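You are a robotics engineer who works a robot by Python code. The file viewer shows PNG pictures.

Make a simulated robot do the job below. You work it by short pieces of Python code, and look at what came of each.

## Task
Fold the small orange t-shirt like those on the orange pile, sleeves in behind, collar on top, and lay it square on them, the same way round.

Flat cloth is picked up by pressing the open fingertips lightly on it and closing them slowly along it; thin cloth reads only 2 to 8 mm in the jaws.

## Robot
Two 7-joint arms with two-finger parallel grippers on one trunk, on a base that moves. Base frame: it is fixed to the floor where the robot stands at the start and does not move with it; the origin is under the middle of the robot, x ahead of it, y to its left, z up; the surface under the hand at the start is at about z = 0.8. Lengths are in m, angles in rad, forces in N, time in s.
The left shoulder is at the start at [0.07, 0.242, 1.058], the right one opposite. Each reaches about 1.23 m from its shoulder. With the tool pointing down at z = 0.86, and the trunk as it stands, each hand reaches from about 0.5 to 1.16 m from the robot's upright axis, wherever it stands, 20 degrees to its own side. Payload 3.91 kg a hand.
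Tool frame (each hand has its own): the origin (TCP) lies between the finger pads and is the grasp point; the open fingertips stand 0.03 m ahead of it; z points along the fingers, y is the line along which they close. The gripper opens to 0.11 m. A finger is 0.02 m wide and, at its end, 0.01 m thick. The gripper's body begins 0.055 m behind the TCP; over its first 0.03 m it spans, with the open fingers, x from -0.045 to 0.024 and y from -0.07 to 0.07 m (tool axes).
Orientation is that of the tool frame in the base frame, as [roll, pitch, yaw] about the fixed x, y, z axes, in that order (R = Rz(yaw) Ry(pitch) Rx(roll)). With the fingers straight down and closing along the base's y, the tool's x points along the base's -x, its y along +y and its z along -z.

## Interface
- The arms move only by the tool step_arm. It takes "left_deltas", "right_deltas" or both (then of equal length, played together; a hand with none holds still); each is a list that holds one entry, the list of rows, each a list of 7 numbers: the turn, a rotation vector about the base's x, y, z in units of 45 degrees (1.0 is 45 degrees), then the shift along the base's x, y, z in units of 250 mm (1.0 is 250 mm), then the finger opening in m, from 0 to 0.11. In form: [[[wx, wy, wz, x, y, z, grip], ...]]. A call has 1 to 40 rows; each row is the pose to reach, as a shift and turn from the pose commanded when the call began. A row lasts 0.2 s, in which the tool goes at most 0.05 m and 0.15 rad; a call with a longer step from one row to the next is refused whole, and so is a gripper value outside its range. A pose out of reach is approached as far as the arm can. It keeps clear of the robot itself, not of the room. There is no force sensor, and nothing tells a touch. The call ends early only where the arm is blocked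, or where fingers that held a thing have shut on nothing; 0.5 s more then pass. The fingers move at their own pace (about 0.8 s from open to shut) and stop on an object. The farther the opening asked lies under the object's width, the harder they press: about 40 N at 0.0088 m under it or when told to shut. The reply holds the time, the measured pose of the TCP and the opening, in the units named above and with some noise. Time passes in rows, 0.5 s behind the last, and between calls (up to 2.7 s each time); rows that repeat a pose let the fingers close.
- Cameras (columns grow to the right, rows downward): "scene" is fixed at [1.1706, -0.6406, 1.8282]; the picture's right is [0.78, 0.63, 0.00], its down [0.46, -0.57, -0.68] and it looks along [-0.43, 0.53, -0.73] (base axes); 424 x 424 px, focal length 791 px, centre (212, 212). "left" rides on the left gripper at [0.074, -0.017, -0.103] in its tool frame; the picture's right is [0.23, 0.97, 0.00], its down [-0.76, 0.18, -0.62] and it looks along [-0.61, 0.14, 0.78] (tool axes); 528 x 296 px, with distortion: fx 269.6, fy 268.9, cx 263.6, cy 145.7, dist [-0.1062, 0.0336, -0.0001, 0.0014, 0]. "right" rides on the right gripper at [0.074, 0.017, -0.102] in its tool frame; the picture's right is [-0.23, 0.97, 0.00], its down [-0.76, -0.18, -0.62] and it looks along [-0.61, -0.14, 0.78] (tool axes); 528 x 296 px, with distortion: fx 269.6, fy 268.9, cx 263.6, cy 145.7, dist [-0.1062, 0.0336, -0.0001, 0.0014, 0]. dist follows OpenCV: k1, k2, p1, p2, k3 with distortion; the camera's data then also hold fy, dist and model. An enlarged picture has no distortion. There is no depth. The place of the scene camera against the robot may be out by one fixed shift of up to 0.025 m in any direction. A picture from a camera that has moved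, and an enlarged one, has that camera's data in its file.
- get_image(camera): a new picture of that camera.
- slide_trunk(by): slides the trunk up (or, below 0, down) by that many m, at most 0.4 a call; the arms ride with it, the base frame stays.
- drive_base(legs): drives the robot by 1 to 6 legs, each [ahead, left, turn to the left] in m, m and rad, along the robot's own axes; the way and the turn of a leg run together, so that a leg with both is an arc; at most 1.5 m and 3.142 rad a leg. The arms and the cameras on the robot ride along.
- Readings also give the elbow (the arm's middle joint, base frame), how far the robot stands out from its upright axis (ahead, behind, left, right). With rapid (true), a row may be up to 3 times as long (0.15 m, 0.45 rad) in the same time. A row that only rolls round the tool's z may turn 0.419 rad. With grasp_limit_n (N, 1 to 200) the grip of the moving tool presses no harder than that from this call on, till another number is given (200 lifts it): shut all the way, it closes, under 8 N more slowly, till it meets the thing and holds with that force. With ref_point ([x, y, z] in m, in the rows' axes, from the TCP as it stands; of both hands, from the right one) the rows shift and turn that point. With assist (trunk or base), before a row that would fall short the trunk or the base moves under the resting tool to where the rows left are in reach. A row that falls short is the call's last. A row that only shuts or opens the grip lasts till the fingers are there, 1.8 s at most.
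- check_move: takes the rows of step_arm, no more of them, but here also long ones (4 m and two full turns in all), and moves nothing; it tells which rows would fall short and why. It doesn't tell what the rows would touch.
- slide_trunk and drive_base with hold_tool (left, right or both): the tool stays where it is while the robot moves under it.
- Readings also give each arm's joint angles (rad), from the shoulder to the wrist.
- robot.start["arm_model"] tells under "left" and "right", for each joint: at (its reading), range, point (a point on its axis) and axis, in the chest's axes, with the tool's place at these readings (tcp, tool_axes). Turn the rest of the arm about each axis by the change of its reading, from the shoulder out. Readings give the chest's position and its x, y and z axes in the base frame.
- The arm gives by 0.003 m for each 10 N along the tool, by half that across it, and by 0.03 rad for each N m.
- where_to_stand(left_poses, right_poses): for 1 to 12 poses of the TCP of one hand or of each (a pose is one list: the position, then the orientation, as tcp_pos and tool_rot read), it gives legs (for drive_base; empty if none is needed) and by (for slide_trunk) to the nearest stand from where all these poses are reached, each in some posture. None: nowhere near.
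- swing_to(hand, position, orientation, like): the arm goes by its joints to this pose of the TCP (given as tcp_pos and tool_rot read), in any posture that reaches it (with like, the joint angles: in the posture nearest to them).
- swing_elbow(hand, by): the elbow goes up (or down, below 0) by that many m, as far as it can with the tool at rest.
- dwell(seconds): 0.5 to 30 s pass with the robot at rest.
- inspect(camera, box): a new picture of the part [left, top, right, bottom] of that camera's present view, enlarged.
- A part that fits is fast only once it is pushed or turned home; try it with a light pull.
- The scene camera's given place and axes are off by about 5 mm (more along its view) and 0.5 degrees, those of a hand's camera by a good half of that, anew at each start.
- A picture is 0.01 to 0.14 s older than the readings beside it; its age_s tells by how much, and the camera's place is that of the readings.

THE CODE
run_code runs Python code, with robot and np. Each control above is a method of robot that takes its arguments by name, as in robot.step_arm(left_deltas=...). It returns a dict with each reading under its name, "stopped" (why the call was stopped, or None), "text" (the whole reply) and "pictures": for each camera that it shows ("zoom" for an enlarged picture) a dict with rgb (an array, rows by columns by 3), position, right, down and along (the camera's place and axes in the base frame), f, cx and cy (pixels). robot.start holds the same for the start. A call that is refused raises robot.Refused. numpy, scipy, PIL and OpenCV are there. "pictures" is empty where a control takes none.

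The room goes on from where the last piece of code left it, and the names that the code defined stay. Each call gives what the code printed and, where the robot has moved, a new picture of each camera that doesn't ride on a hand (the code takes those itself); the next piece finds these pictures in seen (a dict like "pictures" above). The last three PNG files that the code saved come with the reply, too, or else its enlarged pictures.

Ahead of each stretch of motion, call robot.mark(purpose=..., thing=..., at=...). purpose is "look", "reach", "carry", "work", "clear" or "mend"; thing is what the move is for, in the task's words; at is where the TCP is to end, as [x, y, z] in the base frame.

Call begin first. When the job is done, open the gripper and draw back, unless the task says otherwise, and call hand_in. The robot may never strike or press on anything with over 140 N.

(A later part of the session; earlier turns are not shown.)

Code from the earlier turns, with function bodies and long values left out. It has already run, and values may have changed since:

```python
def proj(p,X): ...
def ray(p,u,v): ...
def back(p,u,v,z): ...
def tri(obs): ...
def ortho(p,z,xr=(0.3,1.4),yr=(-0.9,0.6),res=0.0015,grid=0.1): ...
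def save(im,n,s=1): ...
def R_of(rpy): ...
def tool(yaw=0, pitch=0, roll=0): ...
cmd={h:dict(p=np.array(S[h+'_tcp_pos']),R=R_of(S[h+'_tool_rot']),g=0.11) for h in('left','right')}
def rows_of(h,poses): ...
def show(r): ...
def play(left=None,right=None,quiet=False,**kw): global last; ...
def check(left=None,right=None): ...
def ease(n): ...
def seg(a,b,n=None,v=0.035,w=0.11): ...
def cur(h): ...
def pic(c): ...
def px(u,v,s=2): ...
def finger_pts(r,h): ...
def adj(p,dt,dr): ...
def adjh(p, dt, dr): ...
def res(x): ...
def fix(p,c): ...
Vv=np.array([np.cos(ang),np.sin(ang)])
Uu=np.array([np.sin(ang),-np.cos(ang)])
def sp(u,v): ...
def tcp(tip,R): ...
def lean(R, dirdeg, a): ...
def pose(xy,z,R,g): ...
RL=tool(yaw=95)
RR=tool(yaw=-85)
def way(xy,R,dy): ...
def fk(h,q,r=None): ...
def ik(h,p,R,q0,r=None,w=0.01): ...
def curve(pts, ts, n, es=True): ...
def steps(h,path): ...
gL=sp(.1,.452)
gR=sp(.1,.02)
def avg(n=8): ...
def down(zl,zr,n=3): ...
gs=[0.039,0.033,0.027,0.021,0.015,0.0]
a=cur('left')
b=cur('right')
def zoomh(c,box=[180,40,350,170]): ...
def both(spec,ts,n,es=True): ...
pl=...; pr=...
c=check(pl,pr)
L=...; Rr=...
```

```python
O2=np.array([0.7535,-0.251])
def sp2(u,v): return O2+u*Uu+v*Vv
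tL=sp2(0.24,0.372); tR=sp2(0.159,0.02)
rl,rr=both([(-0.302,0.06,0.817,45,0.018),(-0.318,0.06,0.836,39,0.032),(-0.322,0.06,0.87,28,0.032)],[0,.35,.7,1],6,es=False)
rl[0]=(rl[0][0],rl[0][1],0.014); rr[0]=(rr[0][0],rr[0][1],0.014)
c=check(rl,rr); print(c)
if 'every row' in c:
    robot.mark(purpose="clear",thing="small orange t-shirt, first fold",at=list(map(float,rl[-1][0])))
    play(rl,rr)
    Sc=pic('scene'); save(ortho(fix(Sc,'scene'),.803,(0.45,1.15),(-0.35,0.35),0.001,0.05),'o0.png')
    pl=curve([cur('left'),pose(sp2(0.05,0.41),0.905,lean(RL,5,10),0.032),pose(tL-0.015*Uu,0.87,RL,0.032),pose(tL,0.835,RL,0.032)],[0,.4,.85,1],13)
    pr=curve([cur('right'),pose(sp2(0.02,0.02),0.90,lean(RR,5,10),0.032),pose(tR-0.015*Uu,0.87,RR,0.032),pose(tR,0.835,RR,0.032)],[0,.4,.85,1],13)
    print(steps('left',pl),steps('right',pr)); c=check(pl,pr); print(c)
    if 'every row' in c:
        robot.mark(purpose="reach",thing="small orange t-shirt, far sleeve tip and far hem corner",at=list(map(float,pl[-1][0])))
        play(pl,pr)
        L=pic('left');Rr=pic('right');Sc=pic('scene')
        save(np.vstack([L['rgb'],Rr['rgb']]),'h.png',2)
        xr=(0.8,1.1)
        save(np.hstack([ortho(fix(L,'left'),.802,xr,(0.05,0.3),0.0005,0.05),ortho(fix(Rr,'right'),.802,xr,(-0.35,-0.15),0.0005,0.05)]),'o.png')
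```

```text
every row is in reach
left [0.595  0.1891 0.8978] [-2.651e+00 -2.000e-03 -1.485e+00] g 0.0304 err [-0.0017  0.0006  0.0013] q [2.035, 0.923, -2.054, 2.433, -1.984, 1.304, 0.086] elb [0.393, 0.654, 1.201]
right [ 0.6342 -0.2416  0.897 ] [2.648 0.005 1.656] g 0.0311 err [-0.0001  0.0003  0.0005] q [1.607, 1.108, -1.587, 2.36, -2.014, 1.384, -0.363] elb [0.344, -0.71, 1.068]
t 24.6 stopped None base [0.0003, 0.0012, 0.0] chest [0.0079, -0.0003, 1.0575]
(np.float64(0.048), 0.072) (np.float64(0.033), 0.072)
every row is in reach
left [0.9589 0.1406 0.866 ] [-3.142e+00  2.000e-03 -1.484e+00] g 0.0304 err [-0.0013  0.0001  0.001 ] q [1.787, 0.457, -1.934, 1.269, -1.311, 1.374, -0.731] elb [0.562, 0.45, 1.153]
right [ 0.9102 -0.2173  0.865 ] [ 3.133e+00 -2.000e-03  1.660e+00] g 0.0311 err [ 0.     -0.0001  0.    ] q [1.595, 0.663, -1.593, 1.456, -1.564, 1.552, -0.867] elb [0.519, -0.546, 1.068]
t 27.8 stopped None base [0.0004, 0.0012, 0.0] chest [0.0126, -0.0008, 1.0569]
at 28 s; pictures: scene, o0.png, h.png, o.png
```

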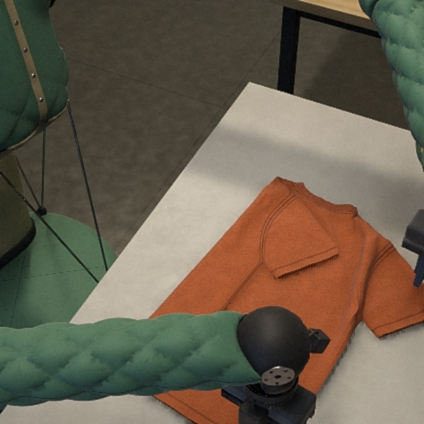

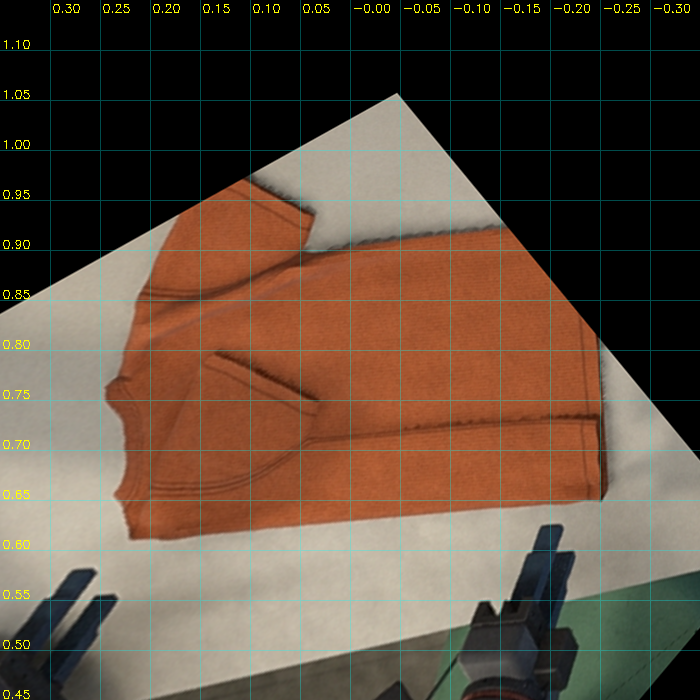

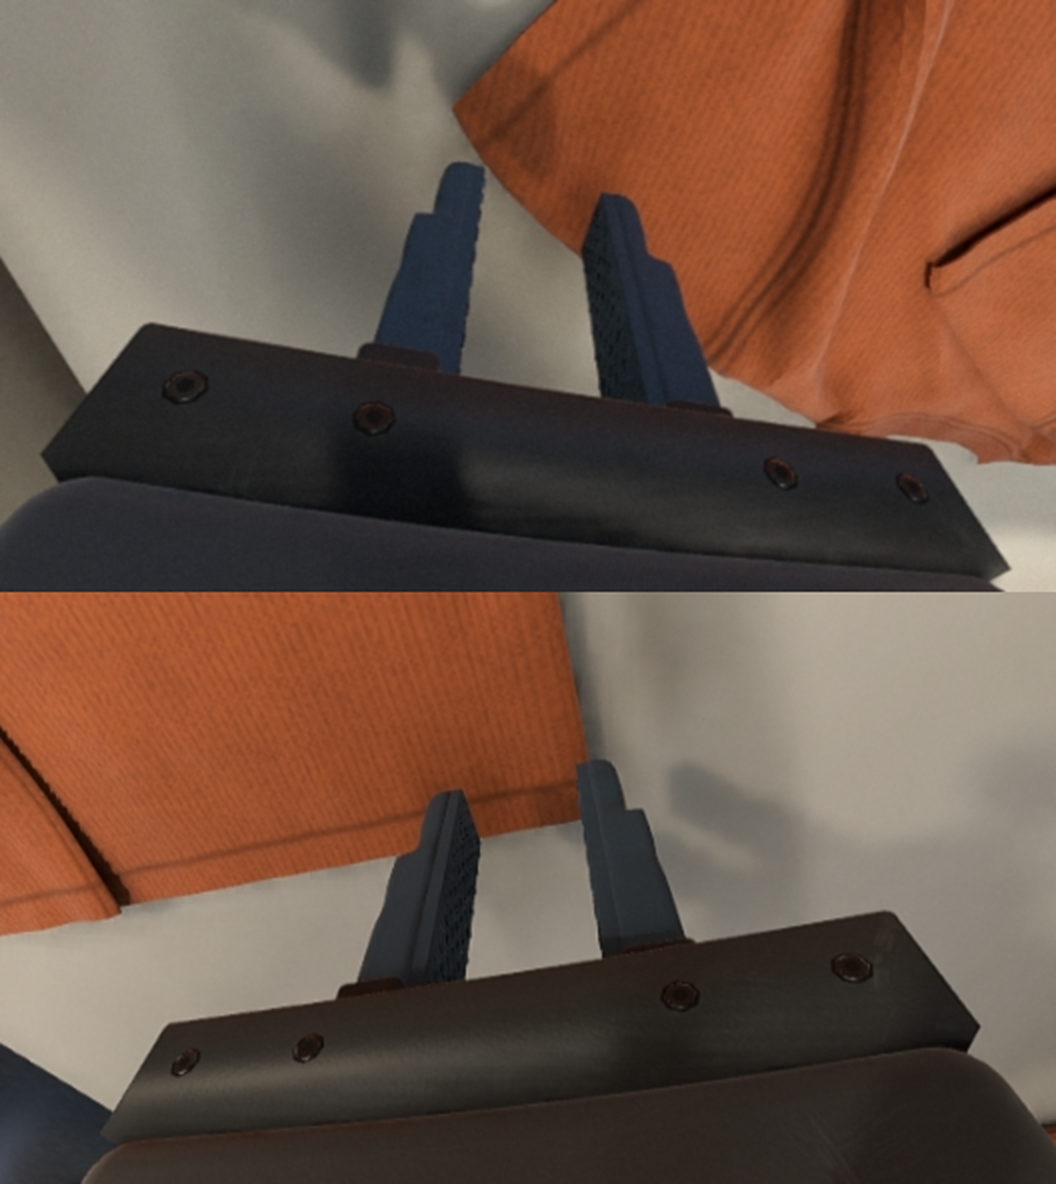

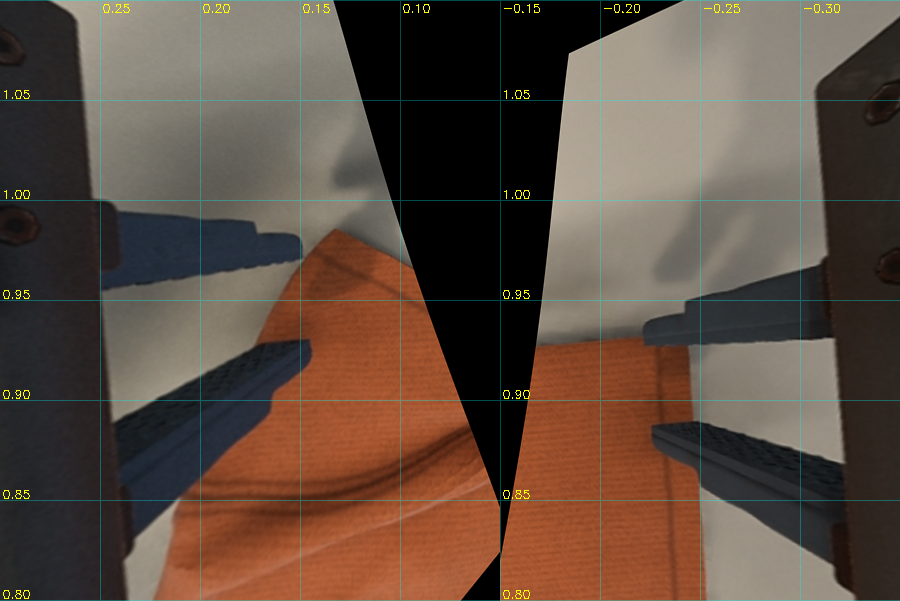

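```python
tL=np.array([0.958,0.128]); tR=sp2(0.158,0.012)
pl=curve([cur('left'),pose(tL,0.812,RL,0.032),pose(tL,0.7985,RL,0.032)],[0,.6,1],5)
pr=curve([cur('right'),pose(tR,0.812,RR,0.032),pose(tR,0.7995,RR,0.032)],[0,.6,1],5)
robot.mark(purpose="reach",thing="small orange t-shirt, far sleeve tip and far hem corner",at=list(map(float,pl[-1][0])))
play(pl,pr)
robot.mark(purpose="work",thing="small orange t-shirt: pinch the far sleeve and hem corner",at=list(map(float,pl[-1][0])))
gs=[0.026,0.020,0.014,0.0]
a=cur('left');b=cur('right'); U3=np.r_[Uu,0]; V3=np.r_[Vv,0]
r=play([(a[0],a[1],g) for g in gs],[(b[0]-U3*(0.032-g)*0.35,b[1],g) for g in gs])
L=pic('left');Rr=pic('right')
save(np.vstack([L['rgb'],Rr['rgb']]),'h.png',2)
save(np.vstack([zoomh('left')['rgb'],zoomh('right')['rgb']]),'z.png',2)
```

```text
left [0.9567 0.128  0.8323] [-3.140e+00  2.000e-03 -1.482e+00] g 0.0304 err [-0.0013  0.      0.0038] q [1.751, 0.44, -1.939, 1.265, -1.332, 1.339, -0.714] elb [0.568, 0.442, 1.135]
right [ 0.9096 -0.2249  0.8325] [ 3.133e+00 -2.000e-03  1.660e+00] g 0.0311 err [-0.0003  0.0004  0.003 ] q [1.56, 0.67, -1.602, 1.452, -1.587, 1.518, -0.878] elb [0.517, -0.549, 1.052]
t 29.2 stopped None base [0.0004, 0.0012, 0.0] chest [0.0114, -0.0008, 1.0572]
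left [0.9569 0.1277 0.8324] [-3.140e+00  2.000e-03 -1.482e+00] g 0.002 err [-0.0011 -0.0003  0.0039] q [1.751, 0.44, -1.939, 1.264, -1.332, 1.34, -0.712] elb [0.568, 0.441, 1.135]
right [ 0.8993 -0.2258  0.8325] [3.133 0.004 1.66 ] g 0.0047 err [0.0006 0.0005 0.003 ] q [1.562, 0.686, -1.604, 1.485, -1.592, 1.52, -0.86] elb [0.512, -0.556, 1.052]
t 30.3 stopped None base [0.0004, 0.0012, 0.0] chest [0.0112, -0.0009, 1.0569]
at 30 s; pictures: scene, h.png, z.png
```

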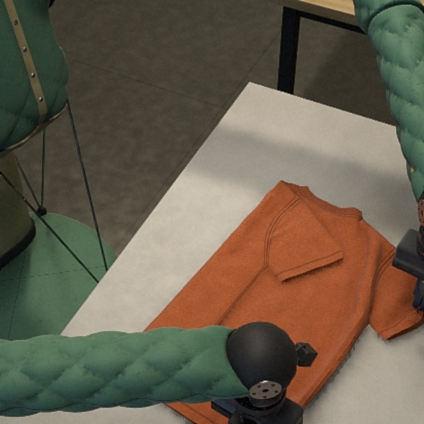

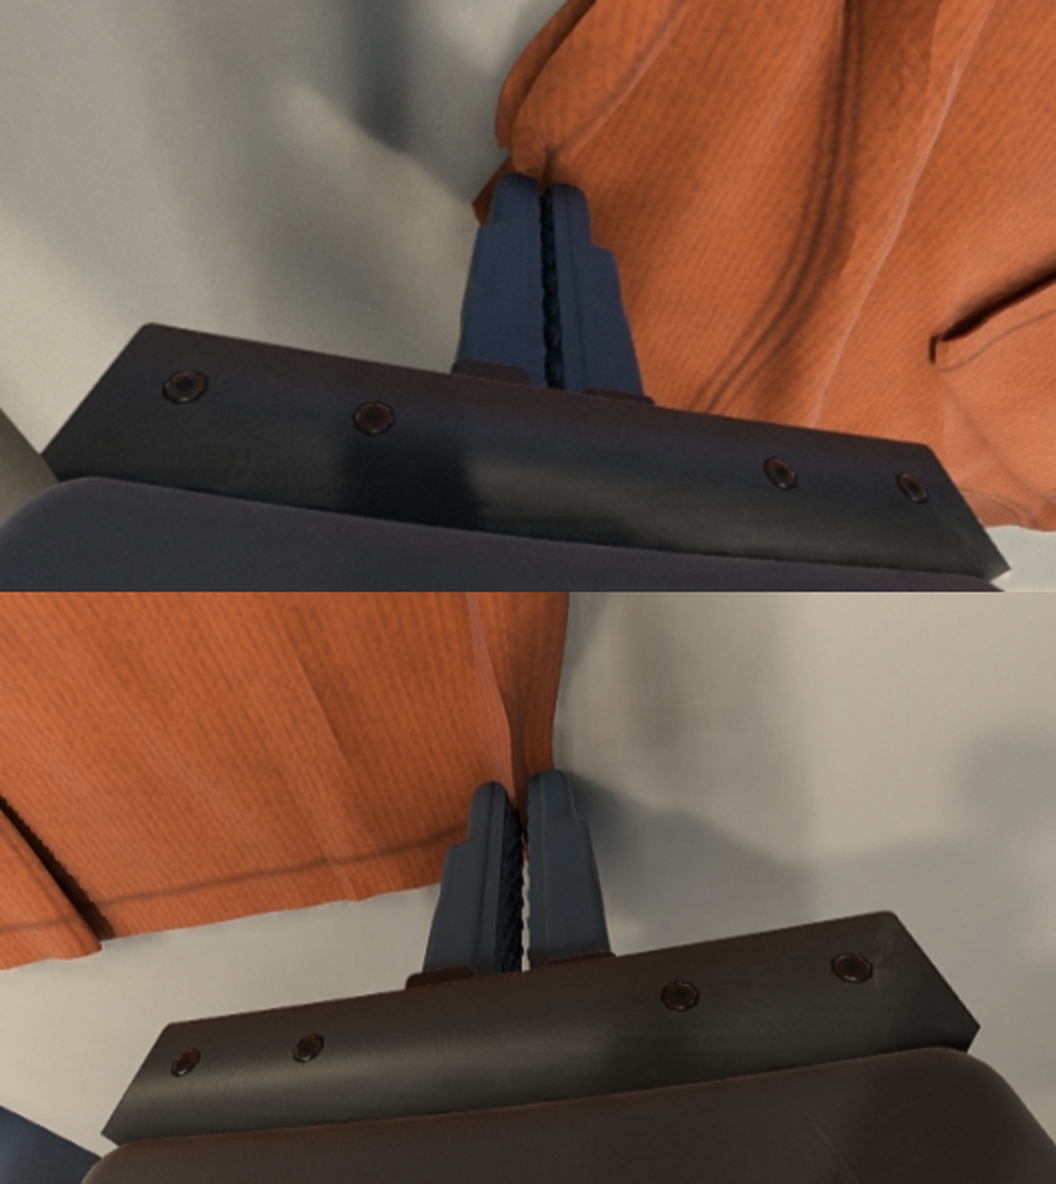

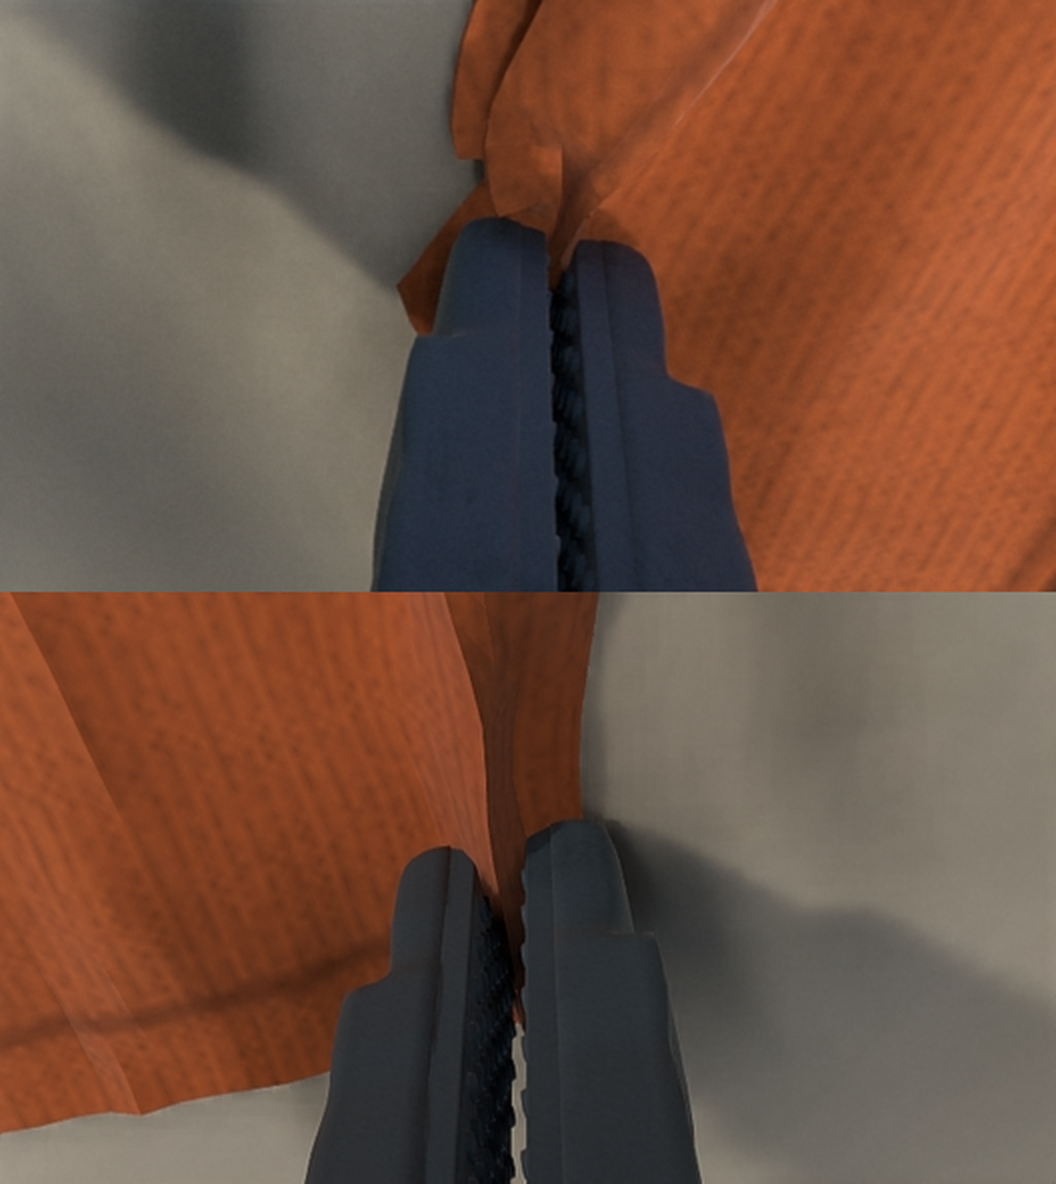

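```python
def scene_ortho(box=[100,150,424,424],z=.803,xr=(0.55,1.05),yr=(-0.32,0.3),res=0.0006,name='o.png'):
    Z=robot.inspect(camera='scene',box=box)['pictures']['zoom']
    save(ortho(fix(Z,'scene'),z,xr,yr,res,0.05),name); return Z
Z=scene_ortho()
save(robot.inspect(camera='scene',box=[250,160,424,350])['pictures']['zoom']['rgb'],'z.png',2)
print(back(fix(Rr,'right'),*px(102,950-592),.804))
```

```text
[ 0.73808343 -0.2602903   0.804     ]
at 30 s; pictures: o.png, z.png
```

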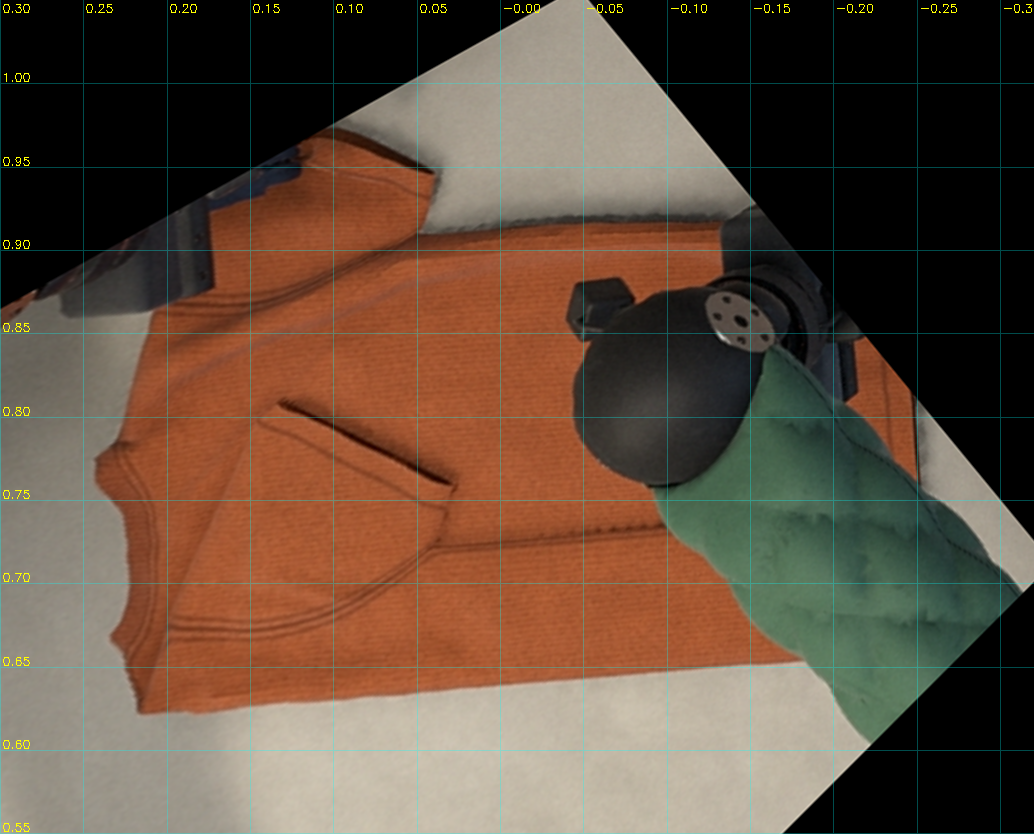

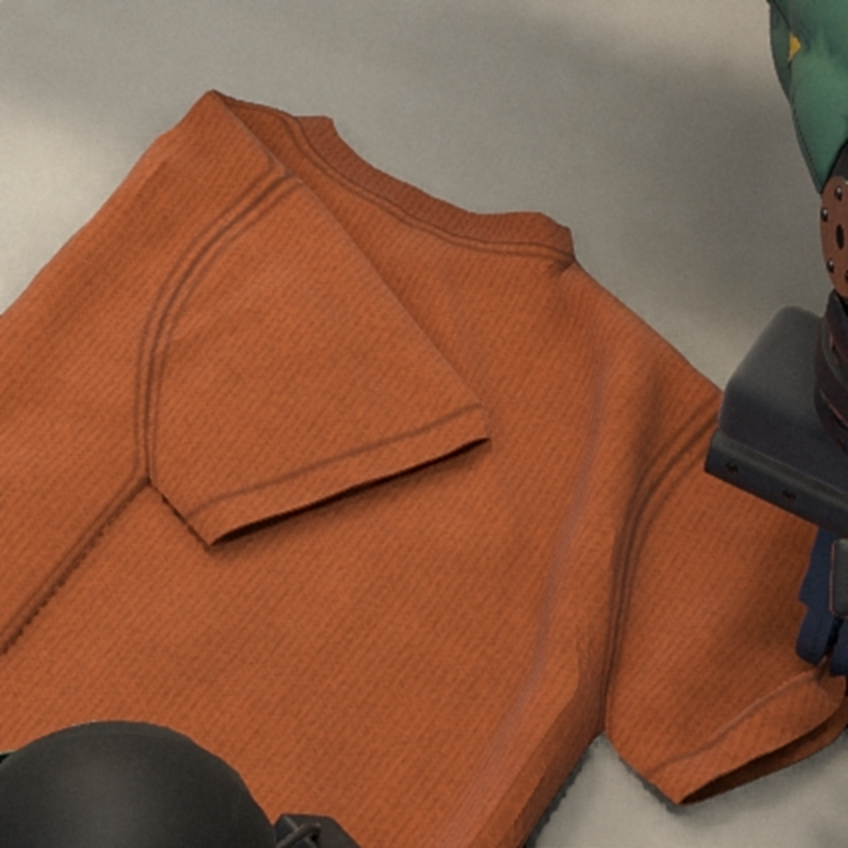

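```python
O3=np.array([0.759,-0.252]); ang=np.radians(94.4); Vv=np.array([np.cos(ang),np.sin(ang)]); Uu=np.array([np.sin(ang),-np.cos(ang)])
U3=np.r_[Uu,0]; V3=np.r_[Vv,0]
def sp3(u,v): return O3+u*Uu+v*Vv
def tip(h): return cmd[h]['p']+cmd[h]['R'].apply([0,0,.03])
def arc(h,R,end,zend,H,n,l1,ldir=5,l0=0):
    p0=tip(h); out=[]
    for s in ease(n):
        th=np.pi*s; k=(1-np.cos(th))/2
        xy=p0[:2]+(end-p0[:2])*k; z=p0[2]+(zend-p0[2])*k+H*np.sin(th)
        out.append(pose(xy,z,lean(R,ldir,l0+(l1-l0)*s),0.0))
    return out
n=20
pl=arc('left',RL,sp3(-0.034,0.374),0.817,0.112,n,45); pr=arc('right',RR,sp3(0.060,0.017),0.814,0.038,n,45)
print(steps('left',pl),steps('right',pr)); c=check(pl,pr); print(c)
if 'every row' in c:
    robot.mark(purpose="work",thing="small orange t-shirt: fold the second side and sleeve behind",at=list(map(float,pl[-1][0])))
    play(pl,pr)
    L=pic('left');Rr=pic('right')
    save(np.vstack([L['rgb'],Rr['rgb']]),'h.png',2)
    Z=scene_ortho(); save(Z['rgb'],'z.png',2)
```

```text
(np.float64(0.028), 0.05) (np.float64(0.01), 0.05)
every row is in reach
left [0.6733 0.1164 0.839 ] [-2.356  0.    -1.485] g 0.002 err [-0.002  -0.      0.0008] q [1.92, 0.679, -2.142, 2.316, -2.423, 1.323, 0.37] elb [0.491, 0.558, 1.19]
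right [ 0.7961 -0.2314  0.8347] [2.349 0.    1.658] g 0.0043 err [-0.0003  0.0009 -0.0005] q [1.47, 0.983, -1.618, 2.087, -2.435, 1.126, -0.339] elb [0.399, -0.6721, 1.022]
t 34.8 stopped None base [0.0004, 0.0012, 0.0] chest [0.0096, -0.001, 1.0571]
at 35 s; pictures: scene, h.png, o.png, z.png
```

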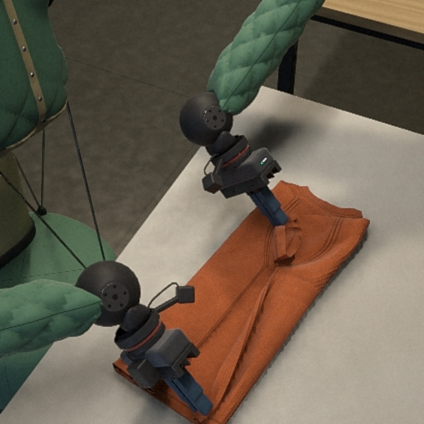

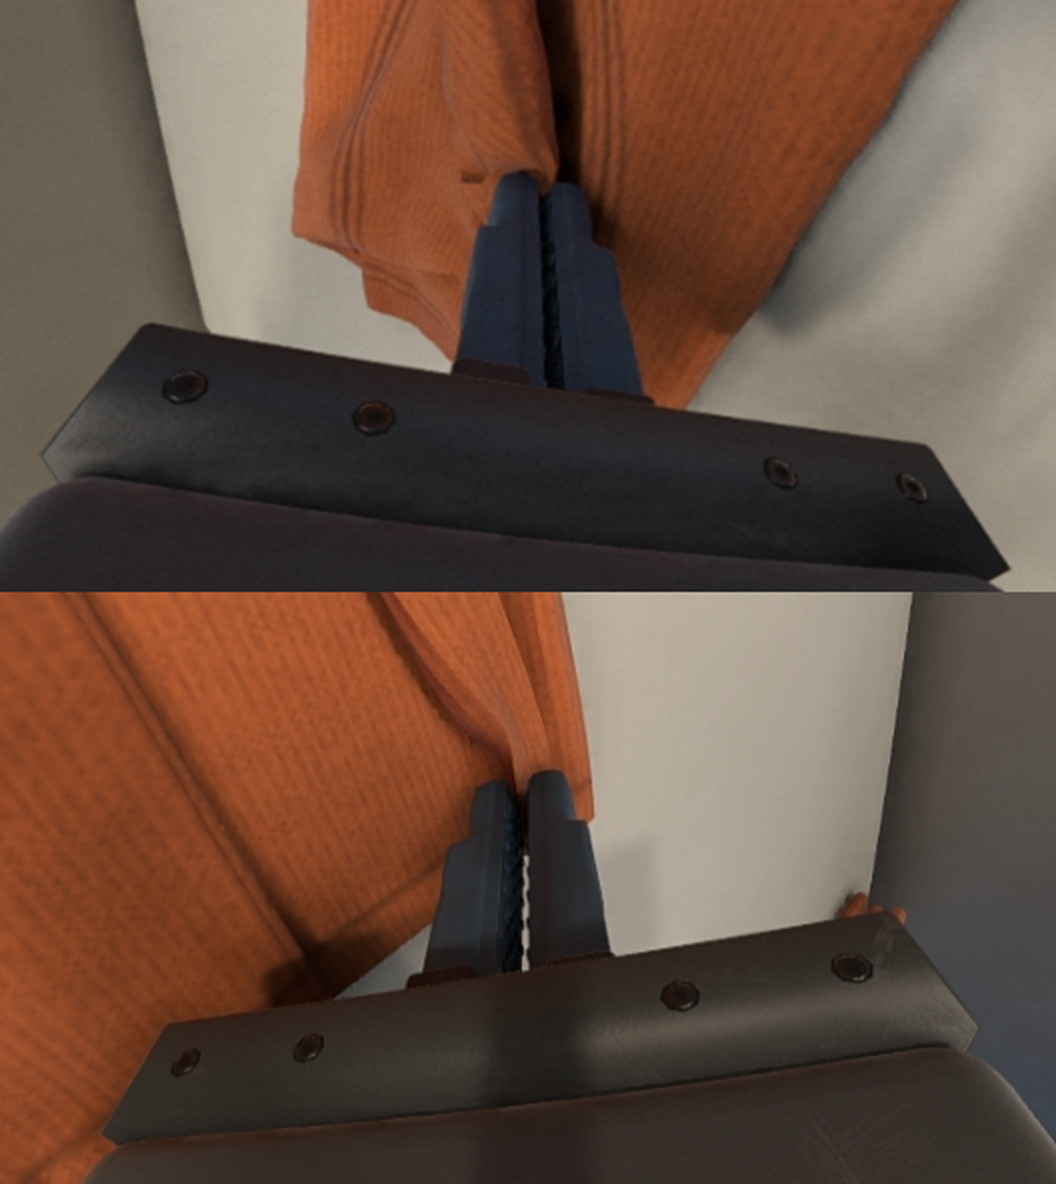

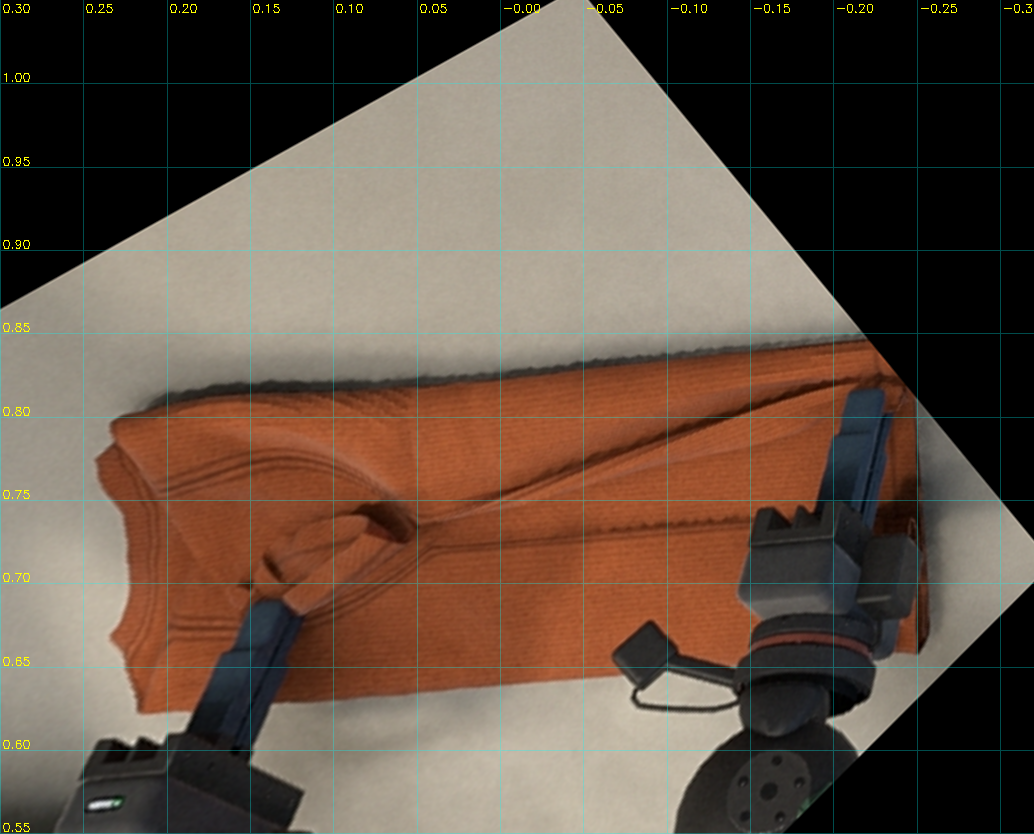

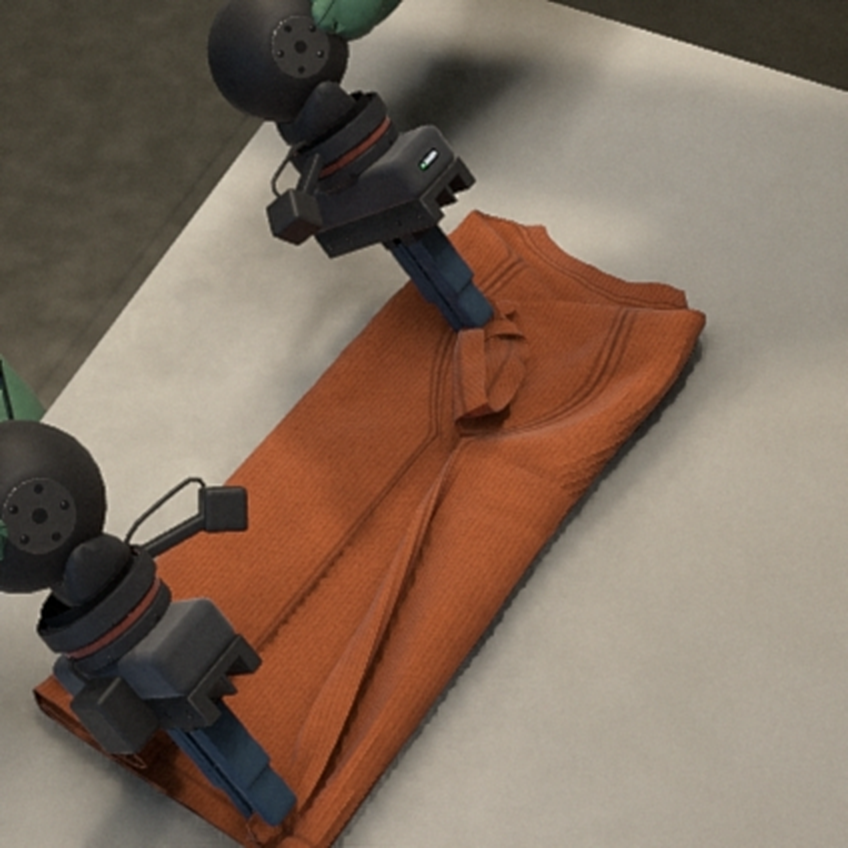

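```python
def rel(h,R,spec):
    p0=tip(h); return [pose(p0[:2]+du*Uu,p0[2]+dz,lean(R,5,a),g) for du,dz,a,g in spec]
spec=[(0.001,0.003,43,0.014),(-0.004,0.007,39,0.022),(-0.014,0.010,34,0.026),(-0.026,0.014,30,0.026)]
pl=rel('left',RL,spec); pr=rel('right',RR,spec)
robot.mark(purpose="clear",thing="small orange t-shirt, second fold",at=list(map(float,pl[-1][0])))
play(pl,pr)
L=pic('left');Rr=pic('right')
save(np.vstack([L['rgb'],Rr['rgb']]),'h.png',2)
Z=scene_ortho(); save(Z['rgb'],'z.png',2)
```

```text
left [0.6545 0.1148 0.8583] [-2.615  0.    -1.484] g 0.0263 err [-0.001  -0.0002  0.0013] q [1.983, 0.698, -2.096, 2.288, -2.059, 1.239, 0.211] elb [0.476, 0.566, 1.215]
right [ 0.7773 -0.2338  0.8539] [ 2.611e+00 -2.000e-03  1.660e+00] g 0.0265 err [ 0.0006 -0.0001 -0.0001] q [1.56, 0.965, -1.625, 2.053, -2.08, 1.241, -0.48] elb [0.408, -0.666, 1.052]
t 36.5 stopped None base [0.0004, 0.0012, 0.0] chest [0.0093, -0.0011, 1.0575]
at 37 s; pictures: scene, h.png, o.png, z.png
```

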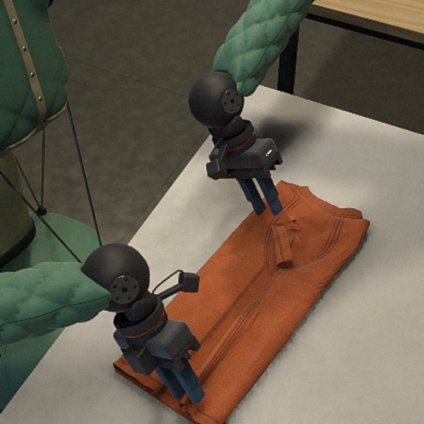

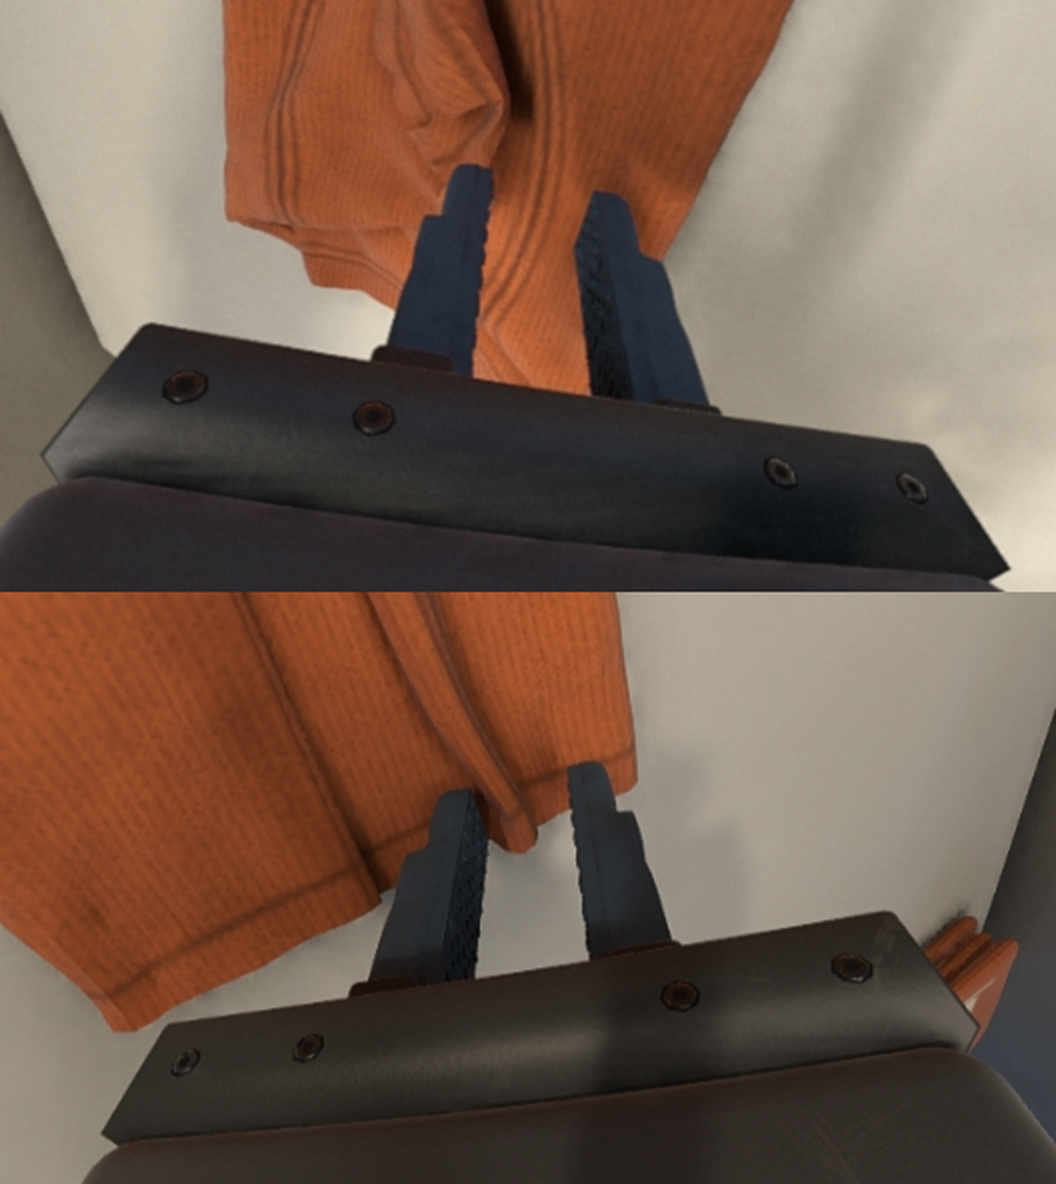

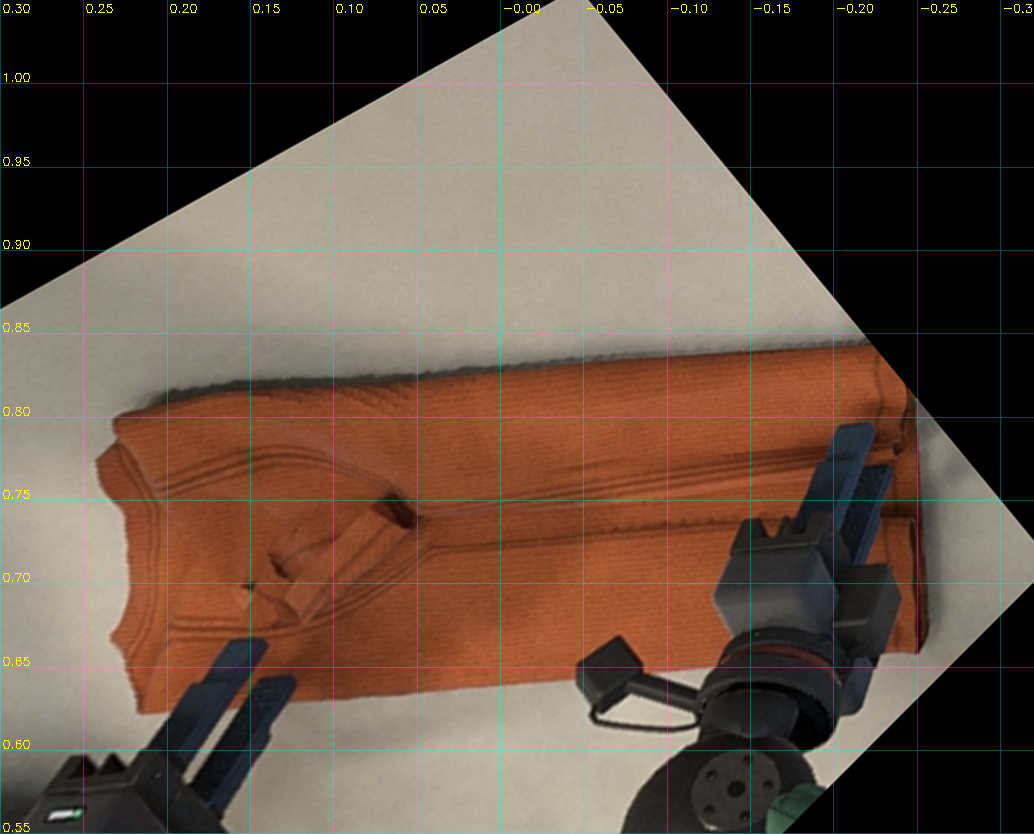

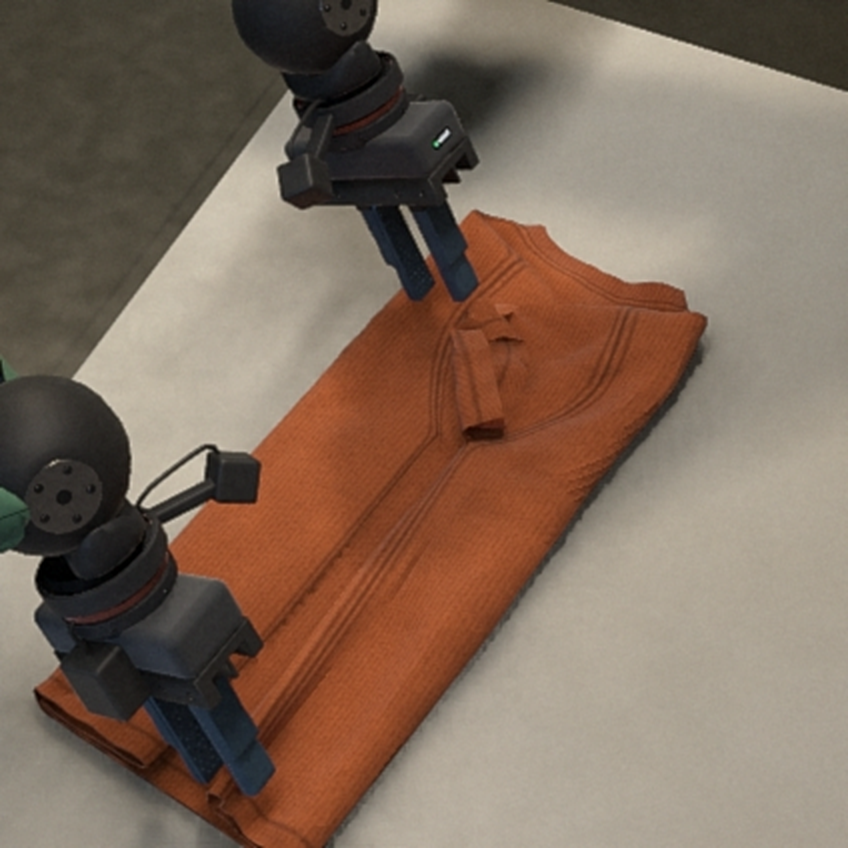

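```python
Za=robot.inspect(camera='scene',box=[255,195,335,280])['pictures']['zoom']; save(Za['rgb'],'z1.png',2)
Zb=robot.inspect(camera='scene',box=[105,310,245,424])['pictures']['zoom']; save(Zb['rgb'],'z2.png',2)
Zc=zoomh('left',[150,0,310,110]); Zd=zoomh('right',[160,20,340,160])
save(np.vstack([Zc['rgb'],Zd['rgb']]),'z3.png',2)
```

```text
at 37 s; pictures: z1.png, z2.png, z3.png
```

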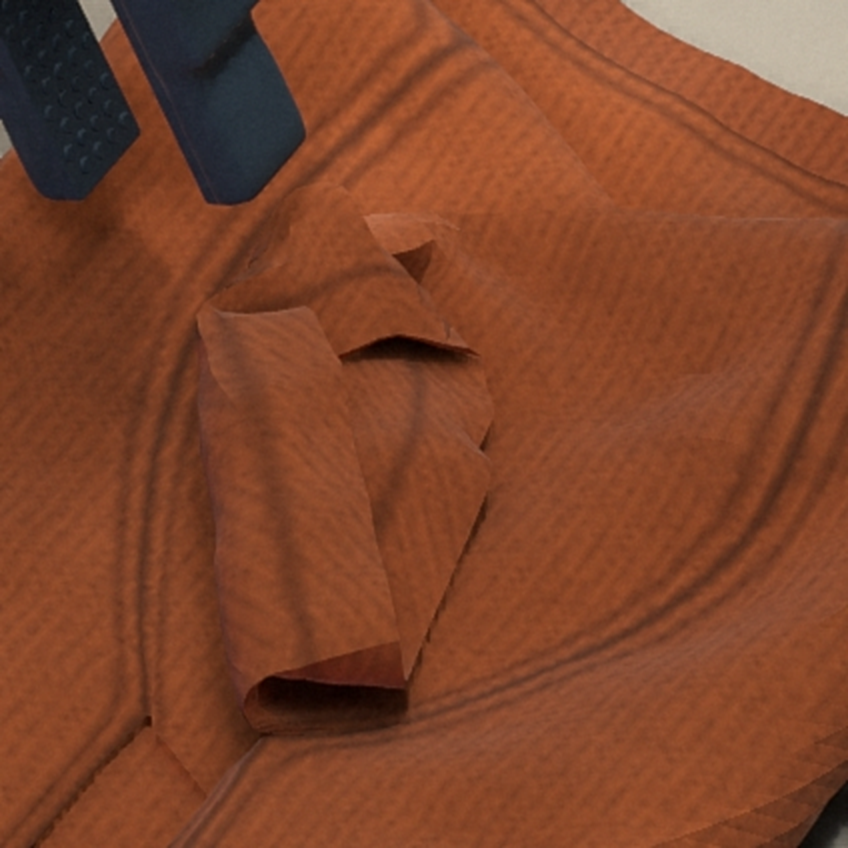

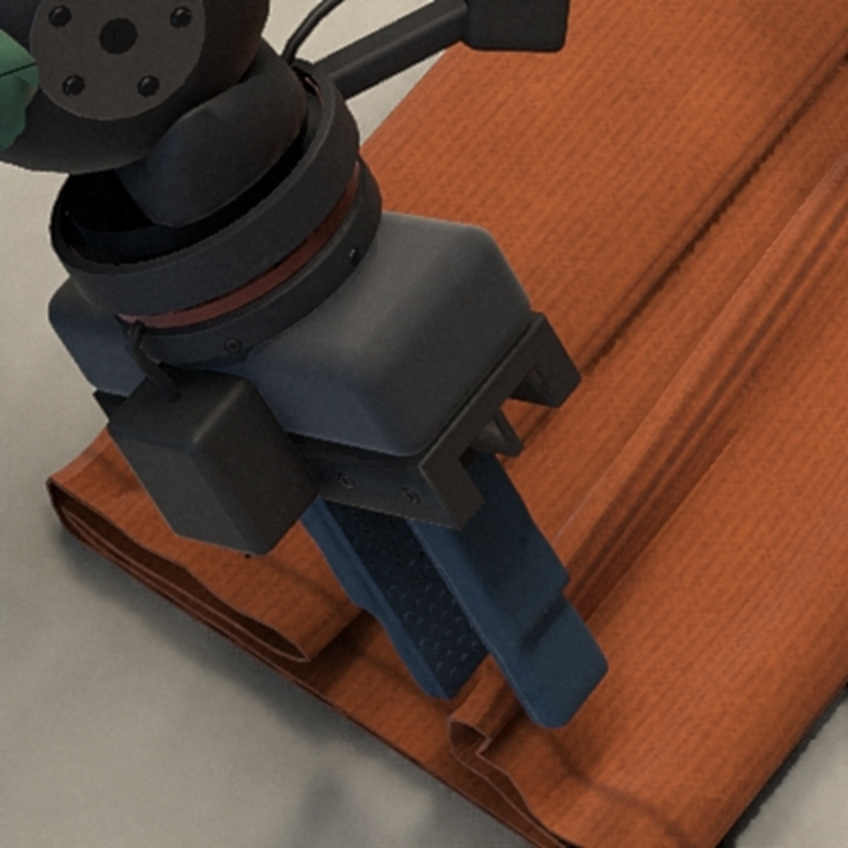

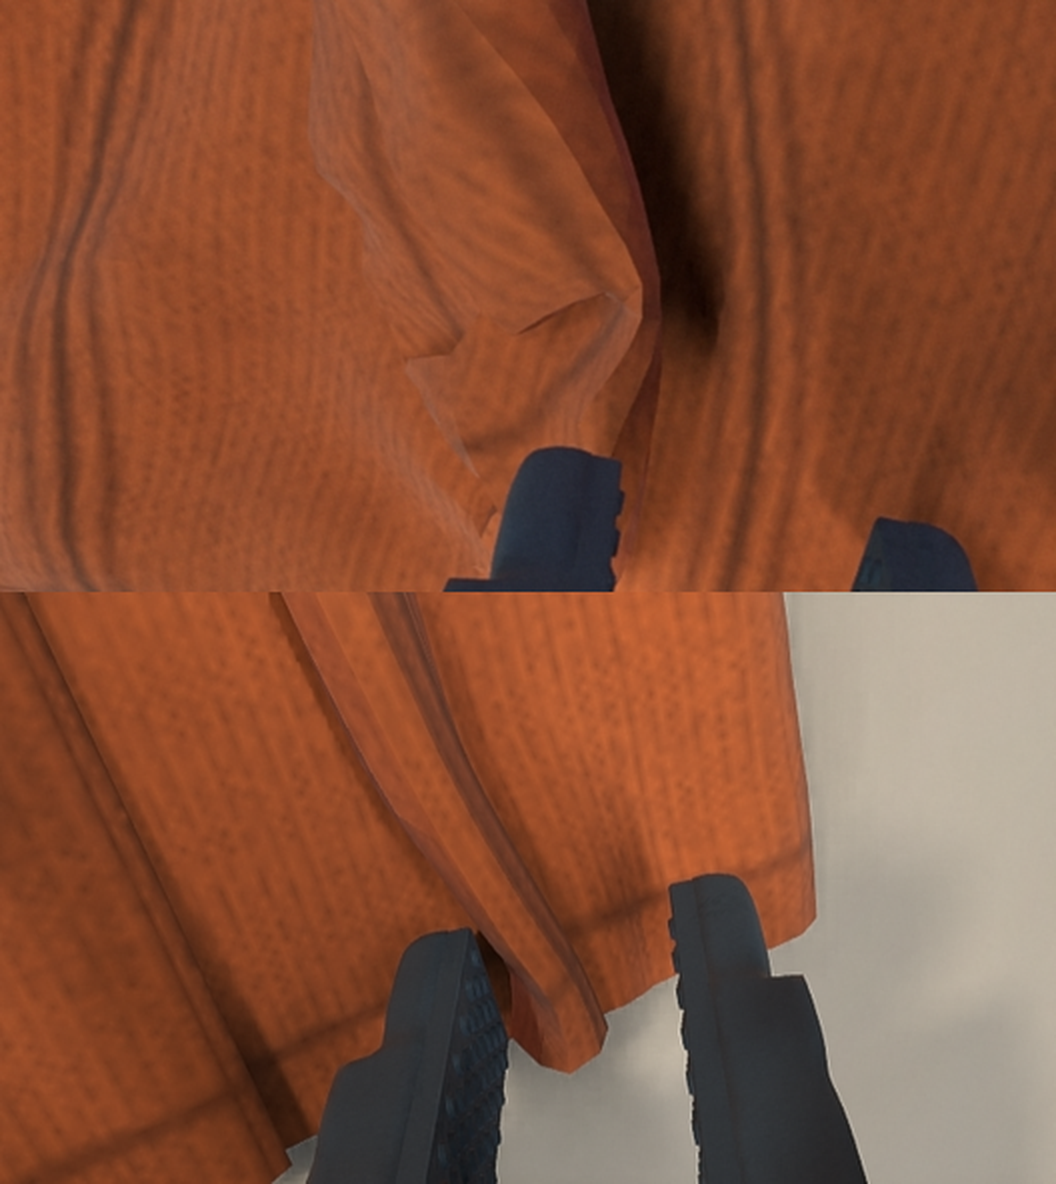

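```python
za=fix(Za,'scene'); zc=fix(Zc,'left'); zb=fix(Zb,'scene'); zd=fix(Zd,'right')
for n_,s,l in[('loop corner',(198,315),(641,295)),('notch',(340,358),(462,338)),('free edge',(478,355),(407,360)),('free edge2',(490,457),(317,175)),('tuck',(310,308),(520,333))]:
    X,e=tri([(za,*px(*s)),(zc,*px(*l))]); print(n_,X.round(4),e)
for n_,s,l in[('hem curl',(452,718),(570,1074-592)),('flap1 corner',(305,659),(292,1168-592))]:
    X,e=tri([(zb,*px(*s)),(zd,*px(*l))]); print(n_,X.round(4),e)
# plane sweep overlay for heights
outs=[]
for z in(0.805,0.809,0.813):
    a=ortho(za,z,(0.65,0.79),(0.04,0.18),0.0004,0.02); b=ortho(zc,z,(0.65,0.79),(0.04,0.18),0.0004,0.02)
    outs.append(np.vstack([a,b]))
save(np.hstack(outs),'o.png')
```

```text
loop corner [0.6892 0.0973 0.8259] [array([-2.2,  2. ]), array([-3.3,  3.6])]
notch [0.7109 0.1116 0.8218] [array([ 4.2, -5. ]), array([ 5.5, -7.2])]
free edge [0.7255 0.1273 0.8146] [array([-3.4,  4.5]), array([-4.4,  5.9])]
free edge2 [0.7411 0.1086 0.8174] [array([-2.5,  2.9]), array([-3.2,  4.1])]
tuck [0.7029 0.1093 0.826 ] [array([-3.6,  4.1]), array([-5.2,  6.3])]
hem curl [ 0.7863 -0.2472  0.8289] [array([-0.1, -0. ]), array([ 0.2, -0.2])]
flap1 corner [ 0.7456 -0.2518  0.8161] [array([1.4, 0.4]), array([-1.4,  1.8])]
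at 37 s; pictures: o.png
```

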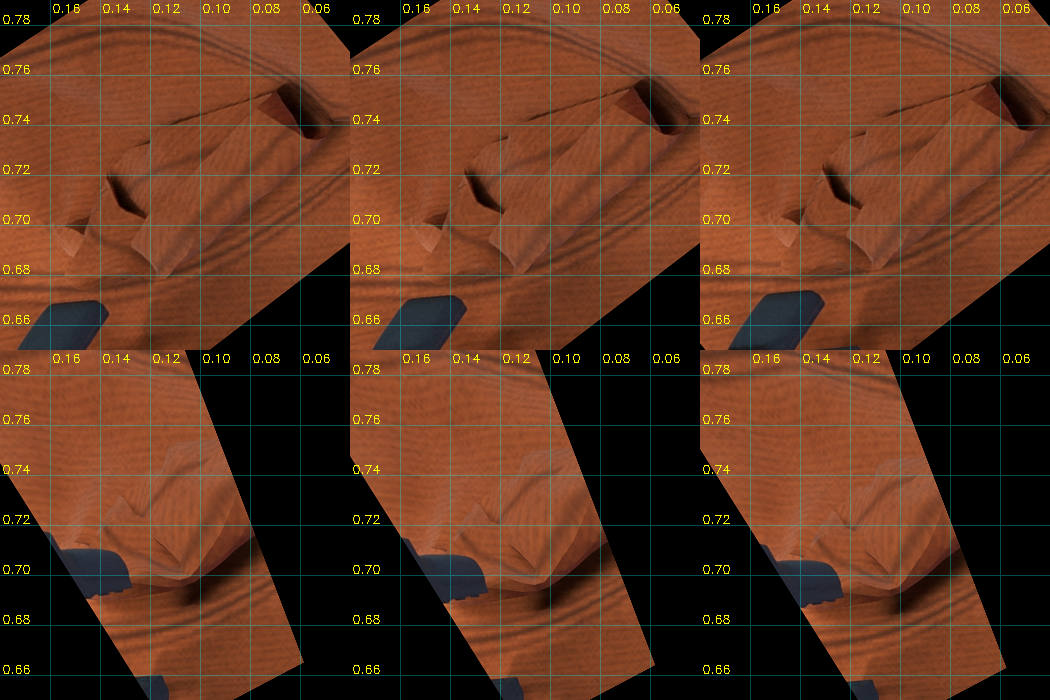

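```python
RB=tool(yaw=32); bd=np.array([np.cos(np.radians(212)),np.sin(np.radians(212))]); b0=np.array([0.740,0.106])
RN=tool(yaw=4.4,pitch=10); RF=tool(yaw=4.4,pitch=0)
pl=curve([cur('left'),pose([0.70,0.113],0.85,tool(yaw=70),0.028),pose(b0-0.004*bd,0.836,tool(yaw=38),0.03),pose(b0,0.809,RB,0.03)],[0,.4,.8,1],13)
pr=curve([cur('right'),pose([0.75,-0.24],0.86,tool(yaw=-55,pitch=3),0.028),pose([0.675,-0.25],0.86,RN,0.03)],[0,.4,1],13)
st=seg(pl[-1],pose(b0+0.085*bd,0.809,RB,0.03),9)
print(steps('left',pl),steps('right',pr)); c=check(pl+st,pr+[pr[-1]]*9); print(c)
if 'every row' in c:
    robot.mark(purpose="mend",thing="small orange t-shirt: brush the rolled cuff flat",at=list(map(float,st[-1][0])))
    play(pl+st,pr+[pr[-1]]*9)
    L=pic('left');Rr=pic('right')
    save(np.vstack([L['rgb'],Rr['rgb']]),'h.png',2)
    Z=scene_ortho(z=.806); save(robot.inspect(camera='scene',box=[220,160,390,330])['pictures']['zoom']['rgb'],'z.png',2)
```

```text
(np.float64(0.014), 0.156) (np.float64(0.012), 0.172)
every row is in reach
Traceback (most recent call last):
  File "code22", line 10, in <module>
    play(pl+st,pr+[pr[-1]]*9)
    ~~~~^^^^^^^^^^^^^^^^^^^^^
  File "code3", line 26, in play
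    r=robot.step_arm(**a,**kw); last=r
Refused: row 4 steps farther than a row can; nothing moved
at 37 s; pictures: scene
```

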